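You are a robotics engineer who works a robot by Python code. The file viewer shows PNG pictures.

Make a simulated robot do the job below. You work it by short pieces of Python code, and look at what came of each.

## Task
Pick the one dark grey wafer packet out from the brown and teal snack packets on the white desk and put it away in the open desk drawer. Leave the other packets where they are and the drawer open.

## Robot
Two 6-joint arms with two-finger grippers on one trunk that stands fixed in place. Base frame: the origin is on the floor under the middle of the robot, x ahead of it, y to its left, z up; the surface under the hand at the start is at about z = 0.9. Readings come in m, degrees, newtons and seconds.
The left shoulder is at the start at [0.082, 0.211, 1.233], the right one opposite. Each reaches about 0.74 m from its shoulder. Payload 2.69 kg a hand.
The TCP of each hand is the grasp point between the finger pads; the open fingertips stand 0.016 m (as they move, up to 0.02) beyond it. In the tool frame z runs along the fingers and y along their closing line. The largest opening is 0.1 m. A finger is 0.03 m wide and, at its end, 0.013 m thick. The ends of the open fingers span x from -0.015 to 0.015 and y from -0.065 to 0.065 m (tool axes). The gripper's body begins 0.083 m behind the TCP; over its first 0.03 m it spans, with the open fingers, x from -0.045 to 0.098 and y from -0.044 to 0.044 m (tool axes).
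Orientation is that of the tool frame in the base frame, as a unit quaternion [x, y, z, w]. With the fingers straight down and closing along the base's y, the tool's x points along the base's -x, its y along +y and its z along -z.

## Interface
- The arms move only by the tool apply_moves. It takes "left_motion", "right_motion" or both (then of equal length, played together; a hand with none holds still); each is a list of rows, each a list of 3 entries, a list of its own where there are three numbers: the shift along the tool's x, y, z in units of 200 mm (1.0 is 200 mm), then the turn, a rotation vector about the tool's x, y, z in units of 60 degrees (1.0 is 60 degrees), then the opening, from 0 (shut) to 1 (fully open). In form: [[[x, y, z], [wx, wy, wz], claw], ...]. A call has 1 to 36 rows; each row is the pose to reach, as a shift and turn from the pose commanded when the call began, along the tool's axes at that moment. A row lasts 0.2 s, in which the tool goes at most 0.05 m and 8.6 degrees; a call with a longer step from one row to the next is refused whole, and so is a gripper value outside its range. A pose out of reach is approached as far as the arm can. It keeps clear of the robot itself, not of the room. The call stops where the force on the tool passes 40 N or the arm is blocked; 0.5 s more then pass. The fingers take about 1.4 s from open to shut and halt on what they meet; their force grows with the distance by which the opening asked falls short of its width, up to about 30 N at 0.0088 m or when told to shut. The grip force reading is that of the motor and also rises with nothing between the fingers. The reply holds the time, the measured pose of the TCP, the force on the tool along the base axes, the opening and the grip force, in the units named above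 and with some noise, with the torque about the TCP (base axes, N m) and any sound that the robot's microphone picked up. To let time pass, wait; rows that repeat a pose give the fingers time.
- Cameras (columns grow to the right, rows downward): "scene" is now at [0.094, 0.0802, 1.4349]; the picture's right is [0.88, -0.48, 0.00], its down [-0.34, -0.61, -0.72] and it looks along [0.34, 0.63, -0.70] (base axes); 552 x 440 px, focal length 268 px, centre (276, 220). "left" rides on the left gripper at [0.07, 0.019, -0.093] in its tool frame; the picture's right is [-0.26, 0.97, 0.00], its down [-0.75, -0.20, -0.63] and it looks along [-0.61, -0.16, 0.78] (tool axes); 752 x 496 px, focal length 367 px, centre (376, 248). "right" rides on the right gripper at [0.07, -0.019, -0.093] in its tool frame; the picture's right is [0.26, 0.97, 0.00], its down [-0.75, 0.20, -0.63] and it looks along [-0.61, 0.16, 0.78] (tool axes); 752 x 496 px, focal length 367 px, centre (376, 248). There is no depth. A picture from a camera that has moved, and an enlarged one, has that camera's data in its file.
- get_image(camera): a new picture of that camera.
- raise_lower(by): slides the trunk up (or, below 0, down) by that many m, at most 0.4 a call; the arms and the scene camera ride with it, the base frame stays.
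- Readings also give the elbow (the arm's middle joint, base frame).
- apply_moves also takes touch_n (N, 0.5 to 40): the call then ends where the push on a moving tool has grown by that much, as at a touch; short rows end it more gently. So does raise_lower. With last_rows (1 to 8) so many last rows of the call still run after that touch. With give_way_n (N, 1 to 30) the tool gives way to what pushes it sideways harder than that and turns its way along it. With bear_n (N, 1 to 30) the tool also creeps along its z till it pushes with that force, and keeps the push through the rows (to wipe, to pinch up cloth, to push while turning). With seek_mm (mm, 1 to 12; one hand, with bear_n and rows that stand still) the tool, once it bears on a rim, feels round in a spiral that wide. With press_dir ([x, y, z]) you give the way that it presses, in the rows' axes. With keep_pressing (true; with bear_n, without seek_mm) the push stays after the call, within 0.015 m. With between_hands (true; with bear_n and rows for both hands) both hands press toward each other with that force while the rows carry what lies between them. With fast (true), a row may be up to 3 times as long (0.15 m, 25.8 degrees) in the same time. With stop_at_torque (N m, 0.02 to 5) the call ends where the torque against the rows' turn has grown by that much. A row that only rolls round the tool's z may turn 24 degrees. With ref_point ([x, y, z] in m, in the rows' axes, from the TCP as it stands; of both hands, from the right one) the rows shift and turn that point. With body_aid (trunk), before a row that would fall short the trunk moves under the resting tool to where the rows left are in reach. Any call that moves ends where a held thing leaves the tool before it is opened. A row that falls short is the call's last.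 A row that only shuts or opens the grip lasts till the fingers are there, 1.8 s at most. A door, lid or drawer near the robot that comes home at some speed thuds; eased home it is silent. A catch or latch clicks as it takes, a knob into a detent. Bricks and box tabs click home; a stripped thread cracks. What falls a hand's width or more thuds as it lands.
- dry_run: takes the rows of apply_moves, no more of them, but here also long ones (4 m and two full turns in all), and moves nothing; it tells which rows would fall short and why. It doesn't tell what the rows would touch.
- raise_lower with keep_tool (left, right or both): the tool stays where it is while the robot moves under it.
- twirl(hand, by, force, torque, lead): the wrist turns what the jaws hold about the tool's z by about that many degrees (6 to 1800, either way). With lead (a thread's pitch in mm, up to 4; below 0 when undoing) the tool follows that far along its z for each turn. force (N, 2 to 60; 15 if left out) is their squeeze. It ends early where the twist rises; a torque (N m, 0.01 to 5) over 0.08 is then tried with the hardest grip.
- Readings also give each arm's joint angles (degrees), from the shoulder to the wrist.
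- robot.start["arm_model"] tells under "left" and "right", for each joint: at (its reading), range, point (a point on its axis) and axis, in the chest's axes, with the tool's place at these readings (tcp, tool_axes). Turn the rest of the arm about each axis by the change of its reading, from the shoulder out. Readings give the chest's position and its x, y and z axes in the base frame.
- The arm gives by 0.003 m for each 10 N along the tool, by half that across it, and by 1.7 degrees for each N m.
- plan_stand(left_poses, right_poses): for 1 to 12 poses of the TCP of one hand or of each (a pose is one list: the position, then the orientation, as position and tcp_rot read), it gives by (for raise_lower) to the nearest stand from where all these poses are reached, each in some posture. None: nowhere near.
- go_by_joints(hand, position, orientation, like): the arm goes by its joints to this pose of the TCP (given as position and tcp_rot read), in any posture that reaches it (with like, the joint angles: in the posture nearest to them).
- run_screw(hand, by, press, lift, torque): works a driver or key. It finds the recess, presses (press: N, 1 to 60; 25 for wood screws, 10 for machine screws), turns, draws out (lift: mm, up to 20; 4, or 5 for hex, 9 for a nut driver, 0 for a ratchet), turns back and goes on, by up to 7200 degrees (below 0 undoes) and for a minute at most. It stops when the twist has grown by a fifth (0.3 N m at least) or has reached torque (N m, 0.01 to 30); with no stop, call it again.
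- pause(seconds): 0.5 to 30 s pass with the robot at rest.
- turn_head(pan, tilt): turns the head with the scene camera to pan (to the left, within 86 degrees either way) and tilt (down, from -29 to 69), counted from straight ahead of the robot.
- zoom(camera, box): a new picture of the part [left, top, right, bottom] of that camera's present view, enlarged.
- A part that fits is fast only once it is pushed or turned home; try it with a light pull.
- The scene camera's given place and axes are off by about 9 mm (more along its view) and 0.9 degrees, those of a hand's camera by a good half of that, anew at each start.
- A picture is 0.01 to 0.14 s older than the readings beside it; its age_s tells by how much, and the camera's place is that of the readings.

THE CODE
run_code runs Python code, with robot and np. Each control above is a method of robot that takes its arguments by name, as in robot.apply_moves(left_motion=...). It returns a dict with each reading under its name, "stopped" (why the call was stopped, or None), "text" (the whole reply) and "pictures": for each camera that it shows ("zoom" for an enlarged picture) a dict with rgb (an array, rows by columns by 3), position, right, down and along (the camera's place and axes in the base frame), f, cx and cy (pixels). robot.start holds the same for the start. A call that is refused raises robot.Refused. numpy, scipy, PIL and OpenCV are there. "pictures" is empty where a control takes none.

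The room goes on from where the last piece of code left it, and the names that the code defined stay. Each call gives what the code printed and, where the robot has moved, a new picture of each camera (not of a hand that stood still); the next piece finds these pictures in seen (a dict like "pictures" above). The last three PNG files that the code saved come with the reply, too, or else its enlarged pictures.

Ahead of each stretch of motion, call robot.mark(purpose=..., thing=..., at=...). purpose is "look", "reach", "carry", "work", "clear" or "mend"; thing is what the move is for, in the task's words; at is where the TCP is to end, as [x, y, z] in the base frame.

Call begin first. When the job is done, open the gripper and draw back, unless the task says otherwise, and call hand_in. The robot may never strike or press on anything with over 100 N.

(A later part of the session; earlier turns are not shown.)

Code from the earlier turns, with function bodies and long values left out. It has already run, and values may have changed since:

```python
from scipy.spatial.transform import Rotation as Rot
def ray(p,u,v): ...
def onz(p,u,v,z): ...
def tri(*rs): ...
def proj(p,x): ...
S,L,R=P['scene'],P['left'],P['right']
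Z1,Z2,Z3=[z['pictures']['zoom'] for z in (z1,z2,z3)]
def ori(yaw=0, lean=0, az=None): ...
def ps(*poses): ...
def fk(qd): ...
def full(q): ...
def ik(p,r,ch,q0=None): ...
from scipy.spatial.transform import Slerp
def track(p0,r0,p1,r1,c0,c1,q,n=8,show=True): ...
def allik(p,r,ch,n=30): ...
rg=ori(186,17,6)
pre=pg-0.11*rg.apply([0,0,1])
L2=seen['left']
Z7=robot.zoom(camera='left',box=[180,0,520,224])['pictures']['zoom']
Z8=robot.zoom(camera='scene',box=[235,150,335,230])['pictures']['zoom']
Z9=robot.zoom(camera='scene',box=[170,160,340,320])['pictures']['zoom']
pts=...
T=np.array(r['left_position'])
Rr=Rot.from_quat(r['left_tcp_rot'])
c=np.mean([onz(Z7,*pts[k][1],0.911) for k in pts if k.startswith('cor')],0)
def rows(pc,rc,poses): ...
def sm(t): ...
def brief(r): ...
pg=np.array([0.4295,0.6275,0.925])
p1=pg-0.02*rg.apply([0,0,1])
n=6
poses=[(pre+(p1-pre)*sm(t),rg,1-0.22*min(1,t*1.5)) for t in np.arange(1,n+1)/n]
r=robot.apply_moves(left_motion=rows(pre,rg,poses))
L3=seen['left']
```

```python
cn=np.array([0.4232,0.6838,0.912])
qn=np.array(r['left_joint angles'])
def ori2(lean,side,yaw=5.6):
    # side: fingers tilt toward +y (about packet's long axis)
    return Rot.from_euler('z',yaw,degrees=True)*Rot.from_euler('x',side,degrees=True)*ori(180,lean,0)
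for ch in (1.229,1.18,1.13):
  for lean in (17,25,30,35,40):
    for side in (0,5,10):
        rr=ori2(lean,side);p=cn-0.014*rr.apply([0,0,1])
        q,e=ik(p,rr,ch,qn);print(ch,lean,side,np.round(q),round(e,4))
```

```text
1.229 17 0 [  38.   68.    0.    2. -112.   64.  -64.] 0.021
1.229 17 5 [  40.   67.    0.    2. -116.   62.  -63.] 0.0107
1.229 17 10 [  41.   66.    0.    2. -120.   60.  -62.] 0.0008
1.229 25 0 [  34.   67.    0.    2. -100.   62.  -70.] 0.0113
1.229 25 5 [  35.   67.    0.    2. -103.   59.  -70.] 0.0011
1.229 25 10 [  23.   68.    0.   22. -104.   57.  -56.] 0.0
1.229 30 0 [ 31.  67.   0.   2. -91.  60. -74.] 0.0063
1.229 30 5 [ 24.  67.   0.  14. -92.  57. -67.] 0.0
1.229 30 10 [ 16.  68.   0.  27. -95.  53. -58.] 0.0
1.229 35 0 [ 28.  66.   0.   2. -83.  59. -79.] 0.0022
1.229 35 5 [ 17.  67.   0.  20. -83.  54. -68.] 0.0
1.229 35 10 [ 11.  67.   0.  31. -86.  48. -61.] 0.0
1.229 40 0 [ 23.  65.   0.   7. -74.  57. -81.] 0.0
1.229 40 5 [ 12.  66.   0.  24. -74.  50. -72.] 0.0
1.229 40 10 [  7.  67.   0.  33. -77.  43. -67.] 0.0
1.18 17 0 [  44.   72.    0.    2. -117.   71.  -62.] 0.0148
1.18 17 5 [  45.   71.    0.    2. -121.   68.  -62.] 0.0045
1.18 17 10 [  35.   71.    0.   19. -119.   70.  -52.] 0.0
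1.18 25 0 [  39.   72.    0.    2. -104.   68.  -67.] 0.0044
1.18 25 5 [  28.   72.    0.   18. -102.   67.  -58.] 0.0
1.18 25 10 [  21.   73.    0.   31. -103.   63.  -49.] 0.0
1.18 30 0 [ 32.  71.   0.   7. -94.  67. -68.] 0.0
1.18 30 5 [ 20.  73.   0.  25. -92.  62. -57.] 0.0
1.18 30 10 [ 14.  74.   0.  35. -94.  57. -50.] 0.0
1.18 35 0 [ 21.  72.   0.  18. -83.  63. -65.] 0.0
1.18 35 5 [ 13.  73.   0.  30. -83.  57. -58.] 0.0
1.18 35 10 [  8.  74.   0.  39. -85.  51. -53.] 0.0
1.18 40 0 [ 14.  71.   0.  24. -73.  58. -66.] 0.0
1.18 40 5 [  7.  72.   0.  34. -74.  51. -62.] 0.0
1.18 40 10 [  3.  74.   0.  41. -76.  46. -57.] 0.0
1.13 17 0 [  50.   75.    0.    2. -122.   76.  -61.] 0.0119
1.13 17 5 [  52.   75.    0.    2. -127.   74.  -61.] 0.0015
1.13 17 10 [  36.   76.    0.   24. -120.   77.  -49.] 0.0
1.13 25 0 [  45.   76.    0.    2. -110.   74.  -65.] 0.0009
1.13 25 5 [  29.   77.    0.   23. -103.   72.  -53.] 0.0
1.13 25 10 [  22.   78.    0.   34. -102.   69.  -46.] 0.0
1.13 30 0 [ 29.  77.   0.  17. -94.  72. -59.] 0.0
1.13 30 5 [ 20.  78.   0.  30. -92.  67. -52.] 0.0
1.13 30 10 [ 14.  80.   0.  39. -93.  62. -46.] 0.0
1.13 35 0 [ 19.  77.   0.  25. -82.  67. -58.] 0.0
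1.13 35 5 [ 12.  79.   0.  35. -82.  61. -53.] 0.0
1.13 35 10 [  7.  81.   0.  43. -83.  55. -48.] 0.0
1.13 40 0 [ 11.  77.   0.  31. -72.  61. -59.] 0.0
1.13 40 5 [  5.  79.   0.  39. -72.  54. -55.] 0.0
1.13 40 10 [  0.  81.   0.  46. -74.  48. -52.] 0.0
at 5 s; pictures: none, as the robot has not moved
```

```python
def arc(lean,side):
    rr=ori2(lean,side);za=rr.apply([0,0,1])
    pgn=cn+za*((0.927-cn[2])/za[2])
    pend=pgn+[-0.004,0,0.018]
    sl=Slerp([0,1],Rot.concatenate([rg,rr]))
    ps_=[]
    n=8
    B=[p1,p1+[-0.008,0,0.04],pend+[-0.015,-0.002,0.04],pend]
    for t in np.arange(1,n+1)/n:
        s=0.5*t+0.5*sm(t)
        p=(1-s)**3*B[0]+3*s*(1-s)**2*B[1]+3*s*s*(1-s)*B[2]+s**3*B[3]
        ps_.append((p,sl(sm(t)),0.78))
    return ps_,pgn,rr
for lean,side in ((30,7),(35,5),(35,7),(38,5)):
    ps_,pgn,rr=arc(lean,side)
    d=robot.dry_run(left_motion=rows(p1,rg,ps_+[(pgn,rr,0.78),(pgn-[0,0,0.005],rr,0.78)]))
    print(lean,side,pgn,np.round(ik(pgn,rr,1.229,qn)[0]),d['text'])
ps_,pgn,rr=arc(35,5)
for yaw in (50,70,90):
    print('yaw',yaw)
    rp=ori2(35,5,yaw)
    q=track(pgn,rr,[0.40,0.675,0.99],rr,1.229,1.229,qn,2)
    q=track([0.40,0.675,0.99],rr,[0.265,0.66,0.96],rp,1.229,1.229,q,4)
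    q=track([0.265,0.66,0.96],rp,[0.265,0.65,0.81],rp,1.229,1.229,q,3)
```

```text
30 7 [0.4147 0.6811 0.927 ] [ 19.  68.   0.  22. -93.  56. -61.] every row is in reach
35 5 [0.4128 0.6815 0.927 ] [ 15.  67.   0.  23. -82.  54. -66.] every row is in reach
35 7 [0.4128 0.6809 0.927 ] [ 13.  68.   0.  27. -83.  51. -63.] every row is in reach
38 5 [0.4116 0.6813 0.927 ] [ 12.  67.   0.  25. -77.  51. -68.] every row is in reach
yaw 50
[0.4064 0.6782 0.9585] [  9.  72.   0.  33. -80.  54. -58.] 0.0 elbow [0.1248 0.4843 1.1481]
[0.4   0.675 0.99 ] [  3.  78.   0.  41. -77.  55. -52.] 0.0 elbow [0.1066 0.4924 1.1693]
[0.3663 0.6713 0.9825] [-15.  84.   0.  57. -73.  41. -32.] 0.0 elbow [0.0613 0.4988 1.1968]
[0.3325 0.6675 0.975 ] [-32.  92.   0.  68. -72.  28. -10.] 0.0 elbow [0.0427 0.4995 1.2384]
[0.2988 0.6638 0.9675] [-53. 104.   0.  75. -70.  13.  13.] 0.0 elbow [0.0604 0.4932 1.2923]
[0.265 0.66  0.96 ] [-59. 112.   0.  79. -98.  14.  60.] 0.0085 elbow [0.0902 0.4859 1.3129]
[0.265  0.6567 0.91  ] [ -36.   90.    0.   80. -116.   31.   51.] 0.0 elbow [0.0289 0.4983 1.2309]
[0.265  0.6533 0.86  ] [ -27.   76.    0.   75. -126.   35.   45.] 0.0 elbow [0.0178 0.4895 1.1662]
[0.265 0.65  0.81 ] [ -21.   66.    0.   67. -131.   34.   38.] 0.0 elbow [0.0212 0.4729 1.1145]
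yaw 70
[0.4064 0.6782 0.9585] [  9.  72.   0.  33. -80.  54. -58.] 0.0 elbow [0.1248 0.4843 1.1481]
[0.4   0.675 0.99 ] [  3.  78.   0.  41. -77.  55. -52.] 0.0 elbow [0.1066 0.4924 1.1693]
[0.3663 0.6713 0.9825] [-16.  85.   0.  59. -78.  40. -21.] 0.0 elbow [0.0615 0.4994 1.2022]
[0.3325 0.6675 0.975 ] [-29.  94.   0.  70. -90.  32.  16.] 0.0 elbow [0.0519 0.4998 1.2448]
[0.2988 0.6638 0.9675] [ -36.  100.    0.   78. -105.   35.   52.] 0.0 elbow [0.0608 0.4967 1.2754]
[0.265 0.66  0.96 ] [ -37.  102.    0.   83. -113.   44.   76.] 0.0 elbow [0.064  0.4957 1.2812]
[0.265  0.6567 0.91  ] [ -25.   85.    0.   82. -128.   54.   71.] 0.0 elbow [0.0414 0.4985 1.2048]
[0.265  0.6533 0.86  ] [ -19.   74.    0.   77. -138.   55.   67.] 0.0 elbow [0.0383 0.4877 1.1485]
[0.265 0.65  0.81 ] [ -14.   64.    0.   70. -146.   52.   63.] 0.0 elbow [0.0441 0.4705 1.1027]
yaw 90
[0.4064 0.6782 0.9585] [  9.  72.   0.  33. -80.  54. -58.] 0.0 elbow [0.1248 0.4843 1.1481]
[0.4   0.675 0.99 ] [  3.  78.   0.  41. -77.  55. -52.] 0.0 elbow [0.1066 0.4924 1.1693]
[0.3663 0.6713 0.9825] [-16.  86.   0.  61. -85.  40. -10.] 0.0 elbow [0.0632 0.4998 1.2066]
[0.3325 0.6675 0.975 ] [ -23.   93.    0.   73. -105.   41.   36.] 0.0 elbow [0.0598 0.5003 1.2401]
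[0.2988 0.6638 0.9675] [ -22.   93.    0.   79. -118.   56.   66.] 0.0 elbow [0.0627 0.5003 1.241 ]
[0.265 0.66  0.96 ] [ -17.   89.    0.   80. -124.   72.   84.] 0.0 elbow [0.0653 0.5006 1.2227]
[0.265  0.6567 0.91  ] [ -12.   79.    0.   77. -135.   73.   82.] 0.0 elbow [0.0637 0.4946 1.17  ]
[0.265  0.6533 0.86  ] [  -9.   69.    0.   72. -144.   71.   80.] 0.0 elbow [0.0675 0.4814 1.1252]
[0.265 0.65  0.81 ] [  -5.   61.    0.   65. -152.   67.   77.] 0.0 elbow [0.0771 0.4637 1.0877]
at 5 s; pictures: scene
```

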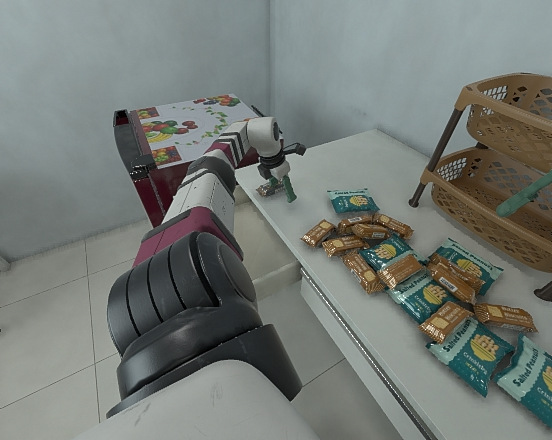

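```python
ps_,pgn,rr=arc(35,5)
for p,r_,g in ps_: print(p,p+r_.apply([-0.012,-0.045,0.018]))
robot.mark(purpose='mend',thing='dark grey wafer packet',at=ps_[-1][0].tolist())
r=robot.apply_moves(left_motion=rows(p1,rg,ps_));brief(r)
pc,rc=ps_[-1][0],rr
```

```text
[0.4214 0.6279 0.9534] [0.4108 0.6722 0.9327]
[0.4175 0.6325 0.9636] [0.4078 0.677  0.9432]
[0.4125 0.6415 0.9715] [0.4039 0.6864 0.9515]
[0.4076 0.6534 0.9746] [0.4003 0.6988 0.9551]
[0.4044 0.6655 0.9719] [0.3983 0.7113 0.953 ]
[0.4038 0.6749 0.9643] [0.3988 0.721  0.9461]
[0.4058 0.68   0.9542] [0.4015 0.7264 0.9364]
[0.4088 0.6815 0.945 ] [0.4048 0.728  0.9274]
stopped None
clock 7.2
left_position [0.4089, 0.6811, 0.944]
left_tcp_rot [0.952, 0.033, 0.298, -0.055]
left_ft_force [0.4, -0.2, -0.9]
left_torque [0.0, -0.02, 0.03]
left_grip_width 0.0775
left_grip_force 0.1
left_joint angles [11.4, 70.2, 0.0, 28.9, -81.1, 54.1, -61.7]
chest position [-0.0004, 0.0002, 1.23]
at 7 s; pictures: scene, left
```

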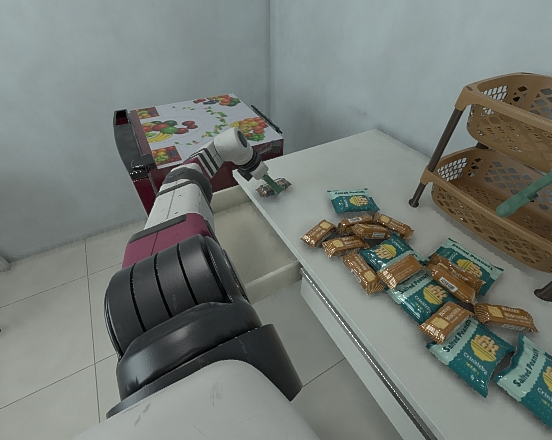

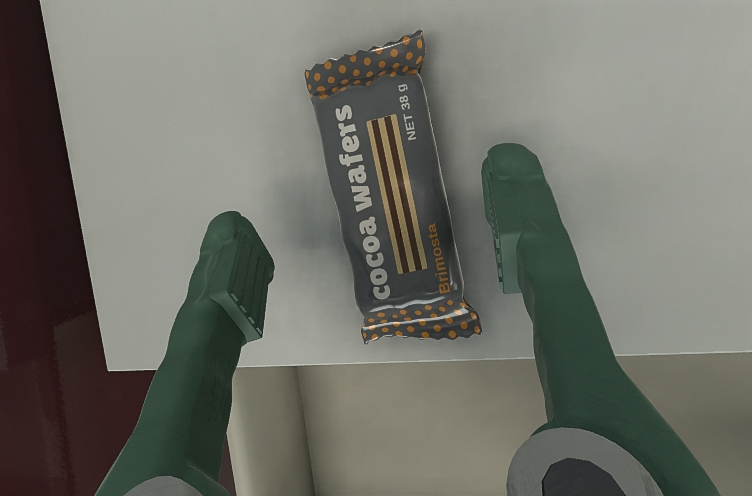

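```python
L4=seen['left']
cs=[onz(L4,*uv,0.911) for uv in ((305,70),(423,30),(481,333),(365,344))];print(cs,np.mean(cs,0))
print(tri(ray(L4,367,121),ray(L3,205,173)),tri(ray(L4,396,114),ray(L3,233,167)))
print(tri(ray(L4,305,70),ray(L3,139,101)),tri(ray(L4,481,333),ray(L3,341,338)))
print(tri(ray(L4,107,371),ray(L3,14,372),ray(L2,90,267)))
print(onz(L4,338,210,0.915),onz(L4,448,195,0.915))
```

```text
[array([0.4825, 0.7094, 0.911 ]), array([0.487 , 0.6598, 0.911 ]), array([0.3678, 0.6496, 0.911 ]), array([0.365 , 0.6982, 0.911 ])] [0.4256 0.6793 0.911 ]
(array([0.4514, 0.6807, 0.9358]), [0.0008, 0.0008]) (array([0.452 , 0.6707, 0.9353]), [0.0008, 0.0008])
(array([0.4776, 0.7051, 0.9222]), [0.0001, 0.0001]) (array([0.3725, 0.6504, 0.9231]), [0.0008, 0.0008])
(array([0.3522, 0.8516, 0.9038]), [0.0006, 0.0006, 0.001])
[0.4233 0.7014 0.915 ] [0.4236 0.6567 0.915 ]
at 7 s; pictures: none, as the robot has not moved
```

```python
pg=np.array([0.4128,0.6785,0.928])
robot.mark(purpose='reach',thing='dark grey wafer packet',at=pg.tolist())
n=4
r=robot.apply_moves(left_motion=rows(pc,rc,[(pc+(pg-pc)*t,rc,0.78-0.12*t) for t in np.arange(1,n+1)/n]),touch_n=3);brief(r)
if r['stopped'] is None:
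    pc=pg
    r=robot.apply_moves(left_motion=[[[0,0,0],[0,0,0],0.39]]);brief(r)
```

```text
stopped None
clock 8.5
left_position [0.4113, 0.6779, 0.9267]
left_tcp_rot [0.952, 0.033, 0.298, -0.055]
left_ft_force [0.7, 0.6, 0.5]
left_torque [0.01, 0.03, 0.02]
left_grip_width 0.0662
left_grip_force 0.0
left_joint angles [13.4, 67.8, 0.0, 25.8, -81.9, 53.1, -64.2]
chest position [-0.0002, 0.0003, 1.23]
stopped None
clock 9.4
left_position [0.4134, 0.6796, 0.9291]
left_tcp_rot [0.952, 0.033, 0.298, -0.055]
left_ft_force [-0.2, -0.2, -0.6]
left_torque [-0.02, 0.0, -0.03]
left_grip_width 0.0392
left_grip_force 0.6
left_joint angles [13.5, 67.8, 0.0, 25.7, -82.0, 53.2, -64.3]
chest position [-0.0003, 0.0002, 1.23]
at 9 s; pictures: scene, left
```

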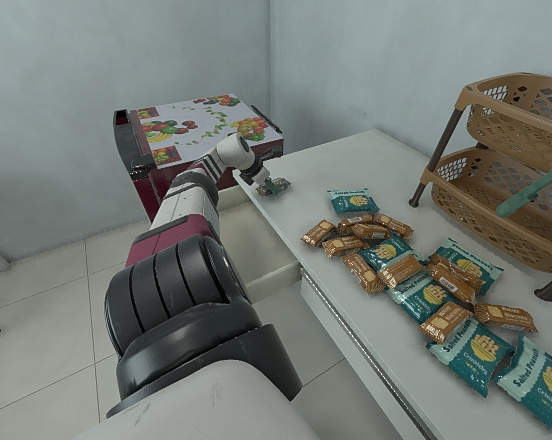

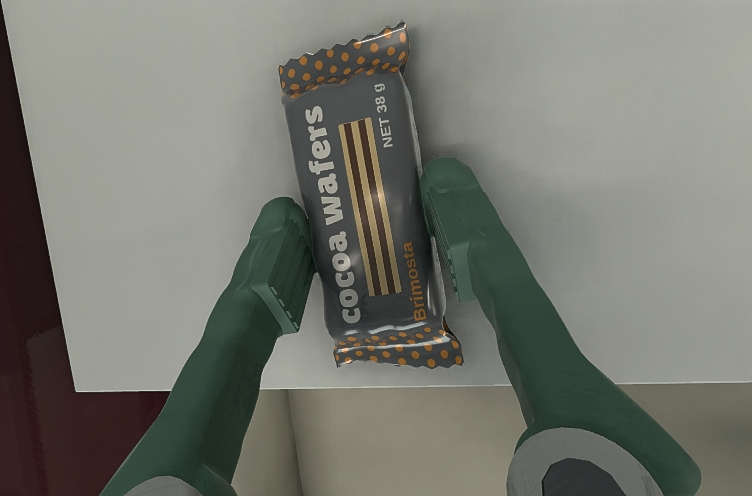

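```python
r=robot.apply_moves(left_motion=[[[0,0,0],[0,0,0],0.335]]);brief(r)
G=0.335
def bez(B,s):
    from math import comb
    n=len(B)-1;return sum(comb(n,i)*s**i*(1-s)**(n-i)*np.array(b) for i,b in enumerate(B))
yawp=80
pover=np.array([0.265,0.65,0.93])
def carry(n=18):
    B=[pg,pg+[-0.005,0,0.07],[0.36,0.675,1.02],[0.265,0.66,1.02],pover]
    out=[]
    for t in np.arange(1,n+1)/n:
        s=0.5*t+0.5*sm(t)
        u=np.clip((t-0.12)/0.82,0,1)
        out.append((bez(B,s),ori2(35,5,5.6+(yawp-5.6)*(0.3*u+0.7*sm(u))),G))
    return out
cp=carry();q=np.array(r['left_joint angles'])
for p,r_,g in cp:
    q,e=ik(p,r_,1.229,q);print(p,np.round(q),round(e,4))
print(robot.dry_run(left_motion=rows(pc,rc,cp))['text'])
```

```text
stopped None
clock 10.2
left_position [0.4127, 0.6791, 0.9273]
left_tcp_rot [0.952, 0.034, 0.298, -0.055]
left_ft_force [-0.4, 0.1, -0.4]
left_torque [0.0, 0.05, 0.02]
left_grip_width 0.034
left_grip_force 2.6
left_joint angles [13.9, 67.8, 0.0, 25.1, -82.0, 53.3, -64.6]
chest position [-0.0003, 0.0003, 1.23]
[0.4119 0.6785 0.9367] [ 13.  69.   0.  28. -82.  54. -62.] 0.0
[0.41   0.6784 0.9469] [ 11.  70.   0.  30. -82.  54. -60.] 0.0
[0.4067 0.6781 0.9577] [  8.  73.   0.  35. -81.  53. -55.] 0.0
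[0.4016 0.6777 0.9685] [  4.  75.   0.  41. -81.  51. -46.] 0.0
[0.3944 0.677  0.9787] [ -1.  78.   0.  47. -82.  49. -36.] 0.0
[0.385  0.676  0.9877] [ -7.  82.   0.  53. -83.  46. -25.] 0.0
[0.3735 0.6746 0.995 ] [-13.  87.   0.  59. -84.  42. -12.] 0.0
[0.3602 0.6729 1.0002] [-20.  92.   0.  65. -85.  39.   2.] 0.0
[0.3456 0.6708 1.0031] [-28.  98.   0.  69. -87.  35.  17.] 0.0
[0.3303 0.6684 1.0034] [-38. 105.   0.  73. -85.  30.  31.] 0.0
[0.3153 0.6657 1.0009] [-45. 111.   0.  75. -88.  28.  46.] 0.003
[0.3014 0.663  0.9956] [-45. 112.   0.  78. -95.  32.  60.] 0.0037
[0.2892 0.6602 0.9878] [ -46.  113.    0.   80. -100.   34.   71.] 0.0012
[0.2794 0.6576 0.9777] [ -36.  105.    0.   83. -110.   46.   75.] 0.0
[0.2723 0.6551 0.966 ] [ -30.   99.    0.   84. -116.   54.   78.] 0.0
[0.2678 0.653  0.9534] [ -26.   94.    0.   84. -121.   60.   80.] 0.0
[0.2656 0.6513 0.9411] [ -23.   90.    0.   84. -125.   63.   81.] 0.0
[0.265 0.65  0.93 ] [ -21.   87.    0.   84. -127.   64.   80.] 0.0
left hand would fall short: row 11, 12, 13 (row 11: the arm can't take that pose from this posture; short by 0.009 m and 3.0 degrees; another posture of the arm reaches the last pose; with body_aid the robot looks for a place from which the rows are in reach)
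at 10 s; pictures: scene, left
```

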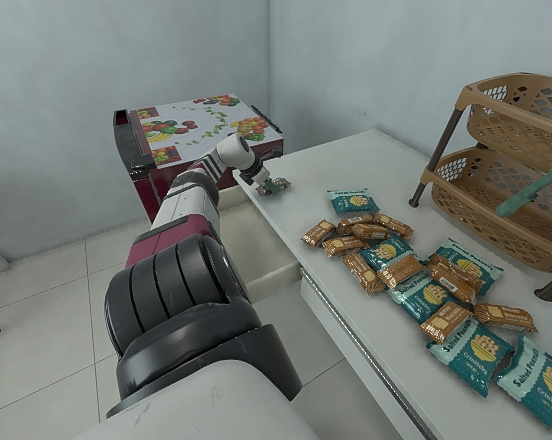

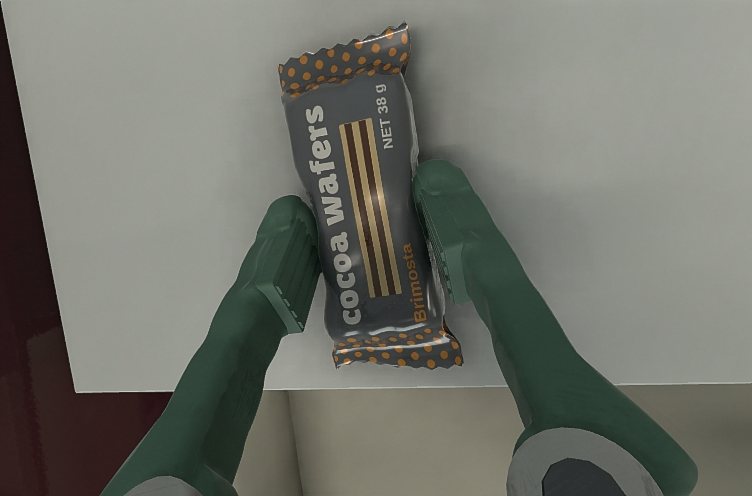

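```python
G=0.30
yawp=85
pover=np.array([0.265,0.665,0.92])
def carry(n=18):
    B=[pg,pg+[-0.003,0,0.06],[0.37,0.69,0.985],[0.265,0.70,0.995],pover]
    out=[]
    for t in np.arange(1,n+1)/n:
        s=0.5*t+0.5*sm(t)
        u=np.clip((t-0.10)/0.8,0,1)
        out.append((bez(B,s),ori2(35,5,5.6+(yawp-5.6)*(0.3*u+0.7*sm(u))),G))
    return out
cp=carry();q=np.array(r['left_joint angles'])
for p,r_,g in cp:
    q,e=ik(p,r_,1.229,q);print(p,np.round(q),round(e,4))
print(robot.dry_run(left_motion=rows(pc,rc,cp+[(np.array([0.265,0.65,z]),cp[-1][1],G) for z in (0.88,0.84,0.8)]))['text'])
```

```text
[0.4122 0.6786 0.9354] [ 13.  69.   0.  27. -82.  54. -63.] 0.0
[0.4107 0.6788 0.9436] [ 11.  70.   0.  30. -82.  54. -60.] 0.0
[0.408  0.6794 0.9519] [  8.  72.   0.  34. -83.  52. -53.] 0.0
[0.4036 0.6803 0.9598] [  5.  74.   0.  40. -84.  50. -44.] 0.0
[0.3971 0.6815 0.9668] [  1.  76.   0.  45. -86.  48. -33.] 0.0
[0.3884 0.683  0.9725] [ -3.  79.   0.  51. -90.  46. -21.] 0.0
[0.3775 0.6846 0.9768] [ -7.  82.   0.  56. -94.  45.  -7.] 0.0
[0.3644 0.6861 0.9795] [-10.  85.   0.  60. -99.  45.   7.] 0.0
[0.3498 0.6873 0.9806] [ -14.   88.    0.   64. -103.   45.   21.] 0.0
[0.3343 0.6881 0.9799] [ -16.   90.    0.   67. -108.   47.   35.] 0.0
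[0.3188 0.688  0.9774] [ -18.   91.    0.   70. -111.   50.   46.] 0.0
[0.3041 0.6871 0.973 ] [ -19.   91.    0.   72. -115.   53.   55.] 0.0
[0.2912 0.6851 0.9667] [ -19.   91.    0.   73. -118.   57.   63.] 0.0
[0.2807 0.6821 0.9587] [ -18.   89.    0.   74. -121.   61.   69.] 0.0
[0.273  0.6782 0.9494] [ -17.   88.    0.   75. -124.   64.   73.] 0.0
[0.2681 0.6738 0.9393] [ -16.   85.    0.   76. -127.   67.   76.] 0.0
[0.2656 0.6692 0.9292] [ -16.   84.    0.   77. -129.   67.   77.] 0.0
[0.265 0.665 0.92 ] [ -16.   82.    0.   77. -131.   68.   78.] 0.0
every row is in reach
at 10 s; pictures: scene
```

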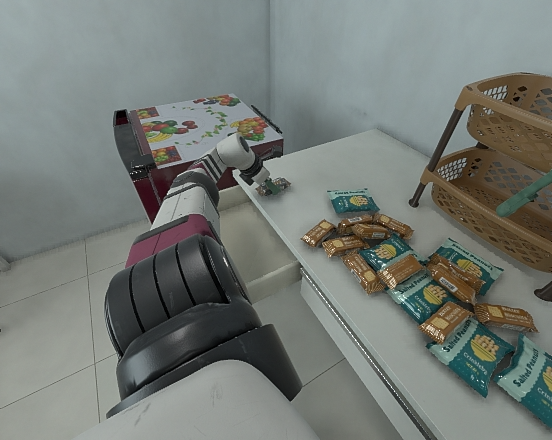

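```python
robot.mark(purpose='carry',thing='dark grey wafer packet',at=[0.265,0.65,0.825])
r=robot.apply_moves(left_motion=rows(pc,rc,cp));brief(r)
pc,rc=cp[-1][0],cp[-1][1]
```

```text
stopped None
clock 14.3
left_position [0.2652, 0.6647, 0.9205]
left_tcp_rot [0.713, 0.633, 0.194, -0.232]
left_ft_force [-0.4, -0.2, 0.7]
left_torque [-0.02, 0.04, -0.01]
left_grip_width 0.0305
left_grip_force 4.2
left_joint angles [-16.1, 82.5, 0.0, 77.7, -130.4, 67.5, 78.4]
chest position [-0.0003, 0.0005, 1.23]
at 14 s; pictures: scene, left
```

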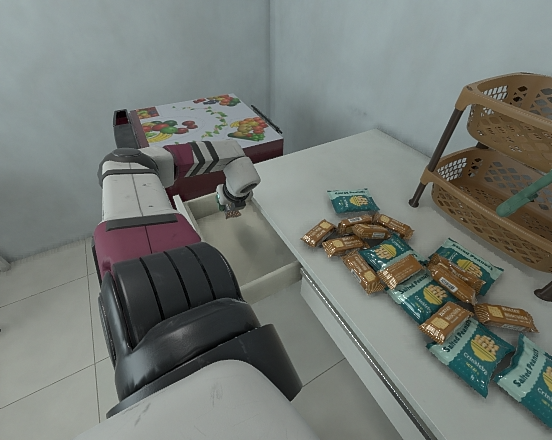

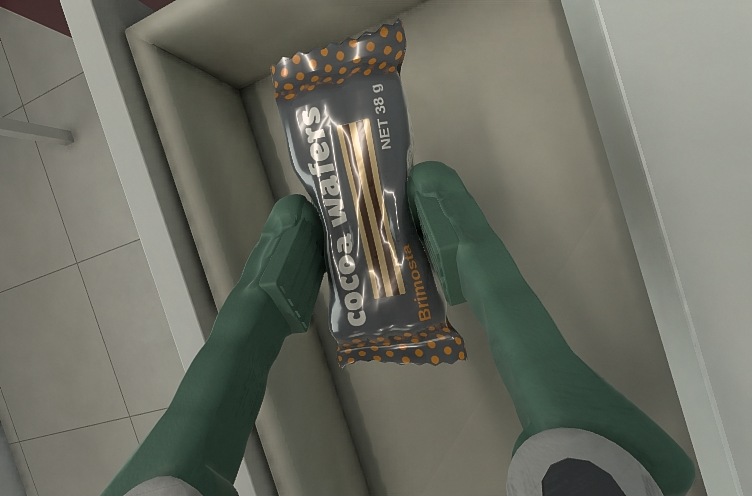

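```python
L5=seen['left']
print('floor corner',tri(ray(L5,240,89),ray(L2,265,350),ray(L3,256,423)))
print('top corner',tri(ray(L5,131,33),ray(L2,232,410)))
print('front wall top',onz(L5,140,45,0.87),onz(L5,285,496,0.87))
print('desk edge',onz(L5,595,0,0.902),onz(L5,742,496,0.902))
Z12=robot.zoom(camera='scene',box=[160,140,330,310])['pictures']['zoom']
```

```text
floor corner (array([0.162 , 0.8099, 0.769 ]), [0.002, 0.0018, 0.0011])
top corner (array([0.1426, 0.8258, 0.8449]), [0.0011, 0.0011])
front wall top [0.1665 0.7961 0.87  ] [0.1652 0.5496 0.87  ]
desk edge [0.3514 0.7164 0.902 ] [0.3528 0.553  0.902 ]
at 14 s; pictures: 065_zoom.png
```

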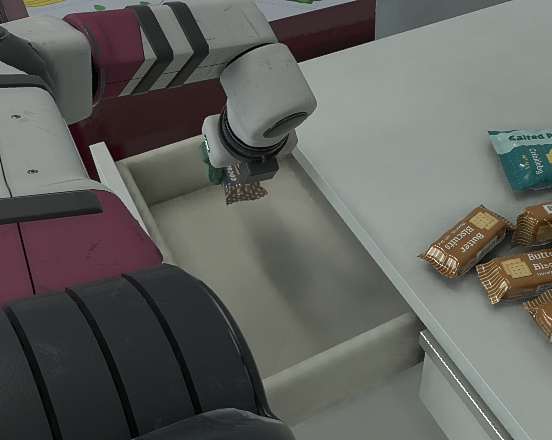

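```python
fc=tri(ray(L5,240,89),ray(L2,265,350),ray(L3,256,423),ray(Z12,150,207));print(fc)
assert fc[0][2]<0.785
pa=np.array([0.258,0.655,0.82]);pb=np.array([0.258,0.655,0.785])
d=robot.dry_run(left_motion=rows(pc,rc,[(pa,rc,G),(pb,rc,G)]))['text'];print(d)
assert 'every row' in d
robot.mark(purpose='carry',thing='dark grey wafer packet',at=[0.258,0.655,0.797])
n=6
r=robot.apply_moves(left_motion=rows(pc,rc,[(pc+(pa-pc)*sm(t),rc,G) for t in np.arange(1,n+1)/n]));brief(r)
if r['stopped'] is None and abs(r['left_ft_force'][2])<2.5:
    pc=pa;n=8
    r=robot.apply_moves(left_motion=rows(pc,rc,[(pc+(pb-pc)*t,rc,G) for t in np.arange(1,n+1)/n]),touch_n=2);brief(r)
```

```text
(array([0.1712, 0.803 , 0.781 ]), [0.0041, 0.0015, 0.0018, 0.0013])
every row is in reach
stopped None
clock 16.0
left_position [0.2588, 0.6548, 0.8188]
left_tcp_rot [0.713, 0.633, 0.194, -0.232]
left_ft_force [0.0, -0.5, 0.0]
left_torque [0.0, -0.02, 0.0]
left_grip_width 0.0305
left_grip_force 3.7
left_joint angles [-9.7, 64.1, 0.0, 68.5, -147.9, 63.1, 74.5]
chest position [-0.0003, 0.0003, 1.23]
stopped stopped in row 6 (left hand): the force on the tool changed by as much as was asked; the commanded pose now lies on the row's line, as far along as the tool got
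clock 17.8
left_position [0.2592, 0.6553, 0.8021]
left_tcp_rot [0.713, 0.633, 0.194, -0.232]
left_ft_force [-0.1, -0.1, 1.2]
left_torque [-0.03, -0.01, 0.01]
left_grip_width 0.0305
left_grip_force 3.6
left_joint angles [-8.1, 61.2, 0.0, 64.9, -150.3, 61.0, 73.2]
chest position [-0.0002, 0.0006, 1.23]
at 18 s; pictures: scene, left
```

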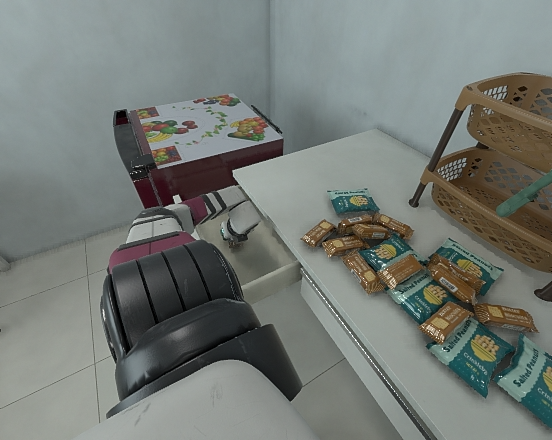

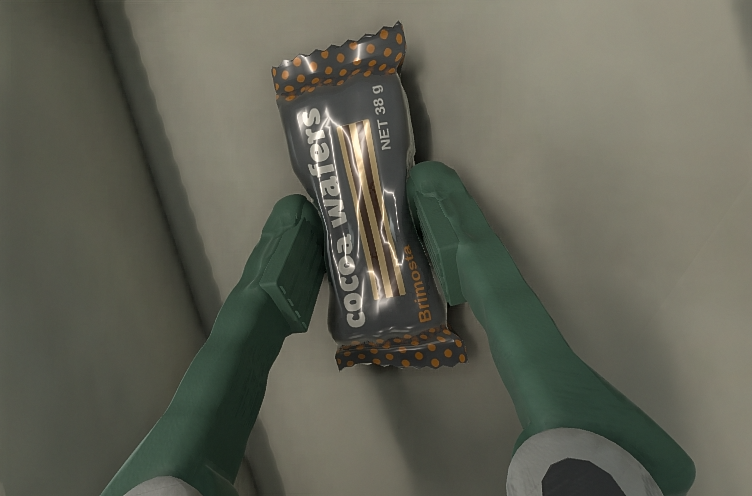

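```python
pc=np.array(r['left_position'])
pe=np.array([0.262,0.665,0.99])
n=8
out=[(pc,rc,0.68)]+[(pc+(pe-pc)*sm(t),rc,0.68+0.32*np.clip((t-0.375)/0.625,0,1)) for t in np.arange(1,n+1)/n]
d=robot.dry_run(left_motion=rows(pc,rc,out))['text'];print(d)
assert 'every row' in d
robot.mark(purpose='clear',thing='dark grey wafer packet',at=pe.tolist())
r=robot.apply_moves(left_motion=rows(pc,rc,out));print(r['text'])
```

```text
every row is in reach
clock: 20.8
left_position: [0.2607, 0.6643, 0.9911]
left_tcp_rot: [0.712, 0.632, 0.195, -0.235]
left_ft_force: [-0.3, 0.3, -0.4]
left_torque: [0.0, -0.03, -0.02]
left_grip_width: 0.0995
left_grip_force: 0.2
left_joint angles: [-32.4, 104.4, 0.0, 81.0, -108.9, 57.3, 84.2]
left_elbow: [0.077, 0.4973, 1.2903]
right_position: [0.4864, 0.0971, 1.2133]
right_tcp_rot: [0.0, 1.0, 0.0, 0.0]
right_ft_force: [-0.1, 0.4, -0.7]
right_torque: [-0.02, -0.03, 0.0]
right_grip_width: 0.1001
right_grip_force: 0.0
right_joint angles: [111.5, -4.5, 0.0, 14.0, -153.5, 115.2, -146.0]
right_elbow: [0.3252, -0.0668, 1.3411]
left joints allow a turn about the tool's z of: [260.0, -80.0]
trunk travel left (down, up): [-0.787, 0.153]
chest position: [-0.0003, 0.0002, 1.23]
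chest axes: [[1.0, -0.0001, -0.0001], [0.0001, 1.0, -0.0002], [0.0001, 0.0002, 1.0]]
head pan, tilt: [61.3, 44.2]
at 21 s; pictures: scene, left
```

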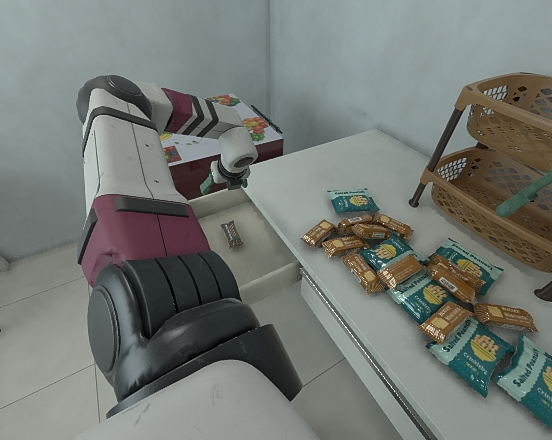

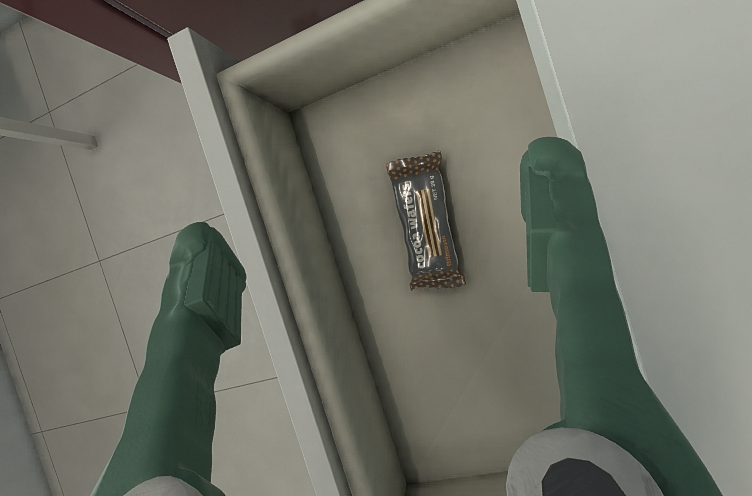

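```python
from PIL import Image
a=S['rgb'][160:440,280:552];b=seen['scene']['rgb'][160:440,280:552]
Image.fromarray(np.hstack([a,b]).astype('uint8')).resize((1088,560)).save('cmp.png')
print(proj(seen['left'],[0.162,0.8099,0.769]))
Image.fromarray(robot.zoom(camera='left',box=[300,135,560,305])['pictures']['zoom']['rgb'].astype('uint8')).save('pk.png')
```

```text
[289.4972 108.69  ]
at 21 s; pictures: cmp.png, pk.png
```

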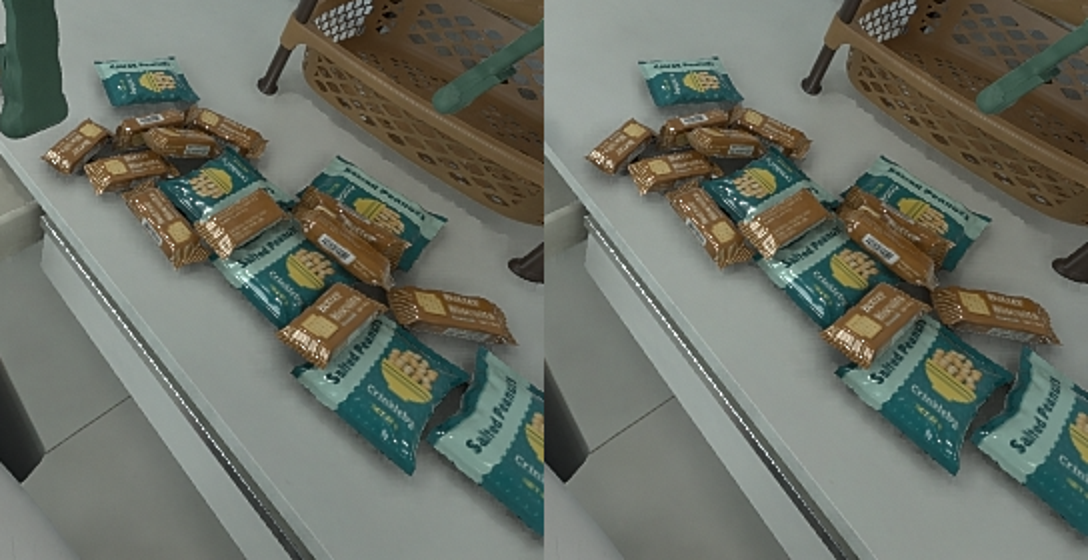

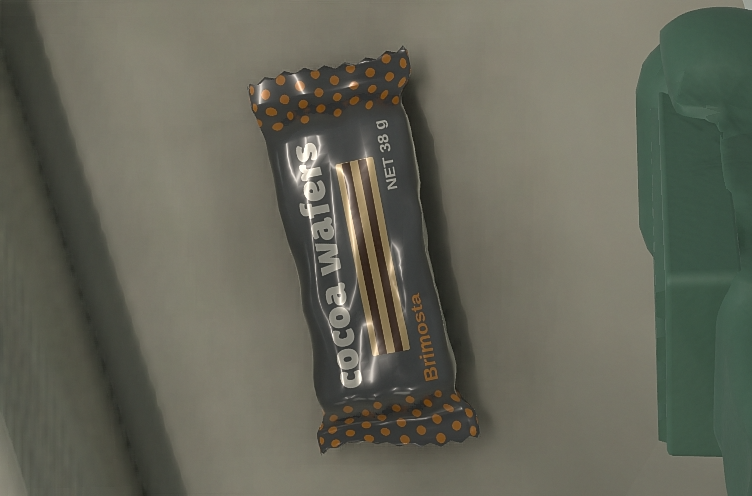

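Request:
hand_in()

```text
Handed in.
```

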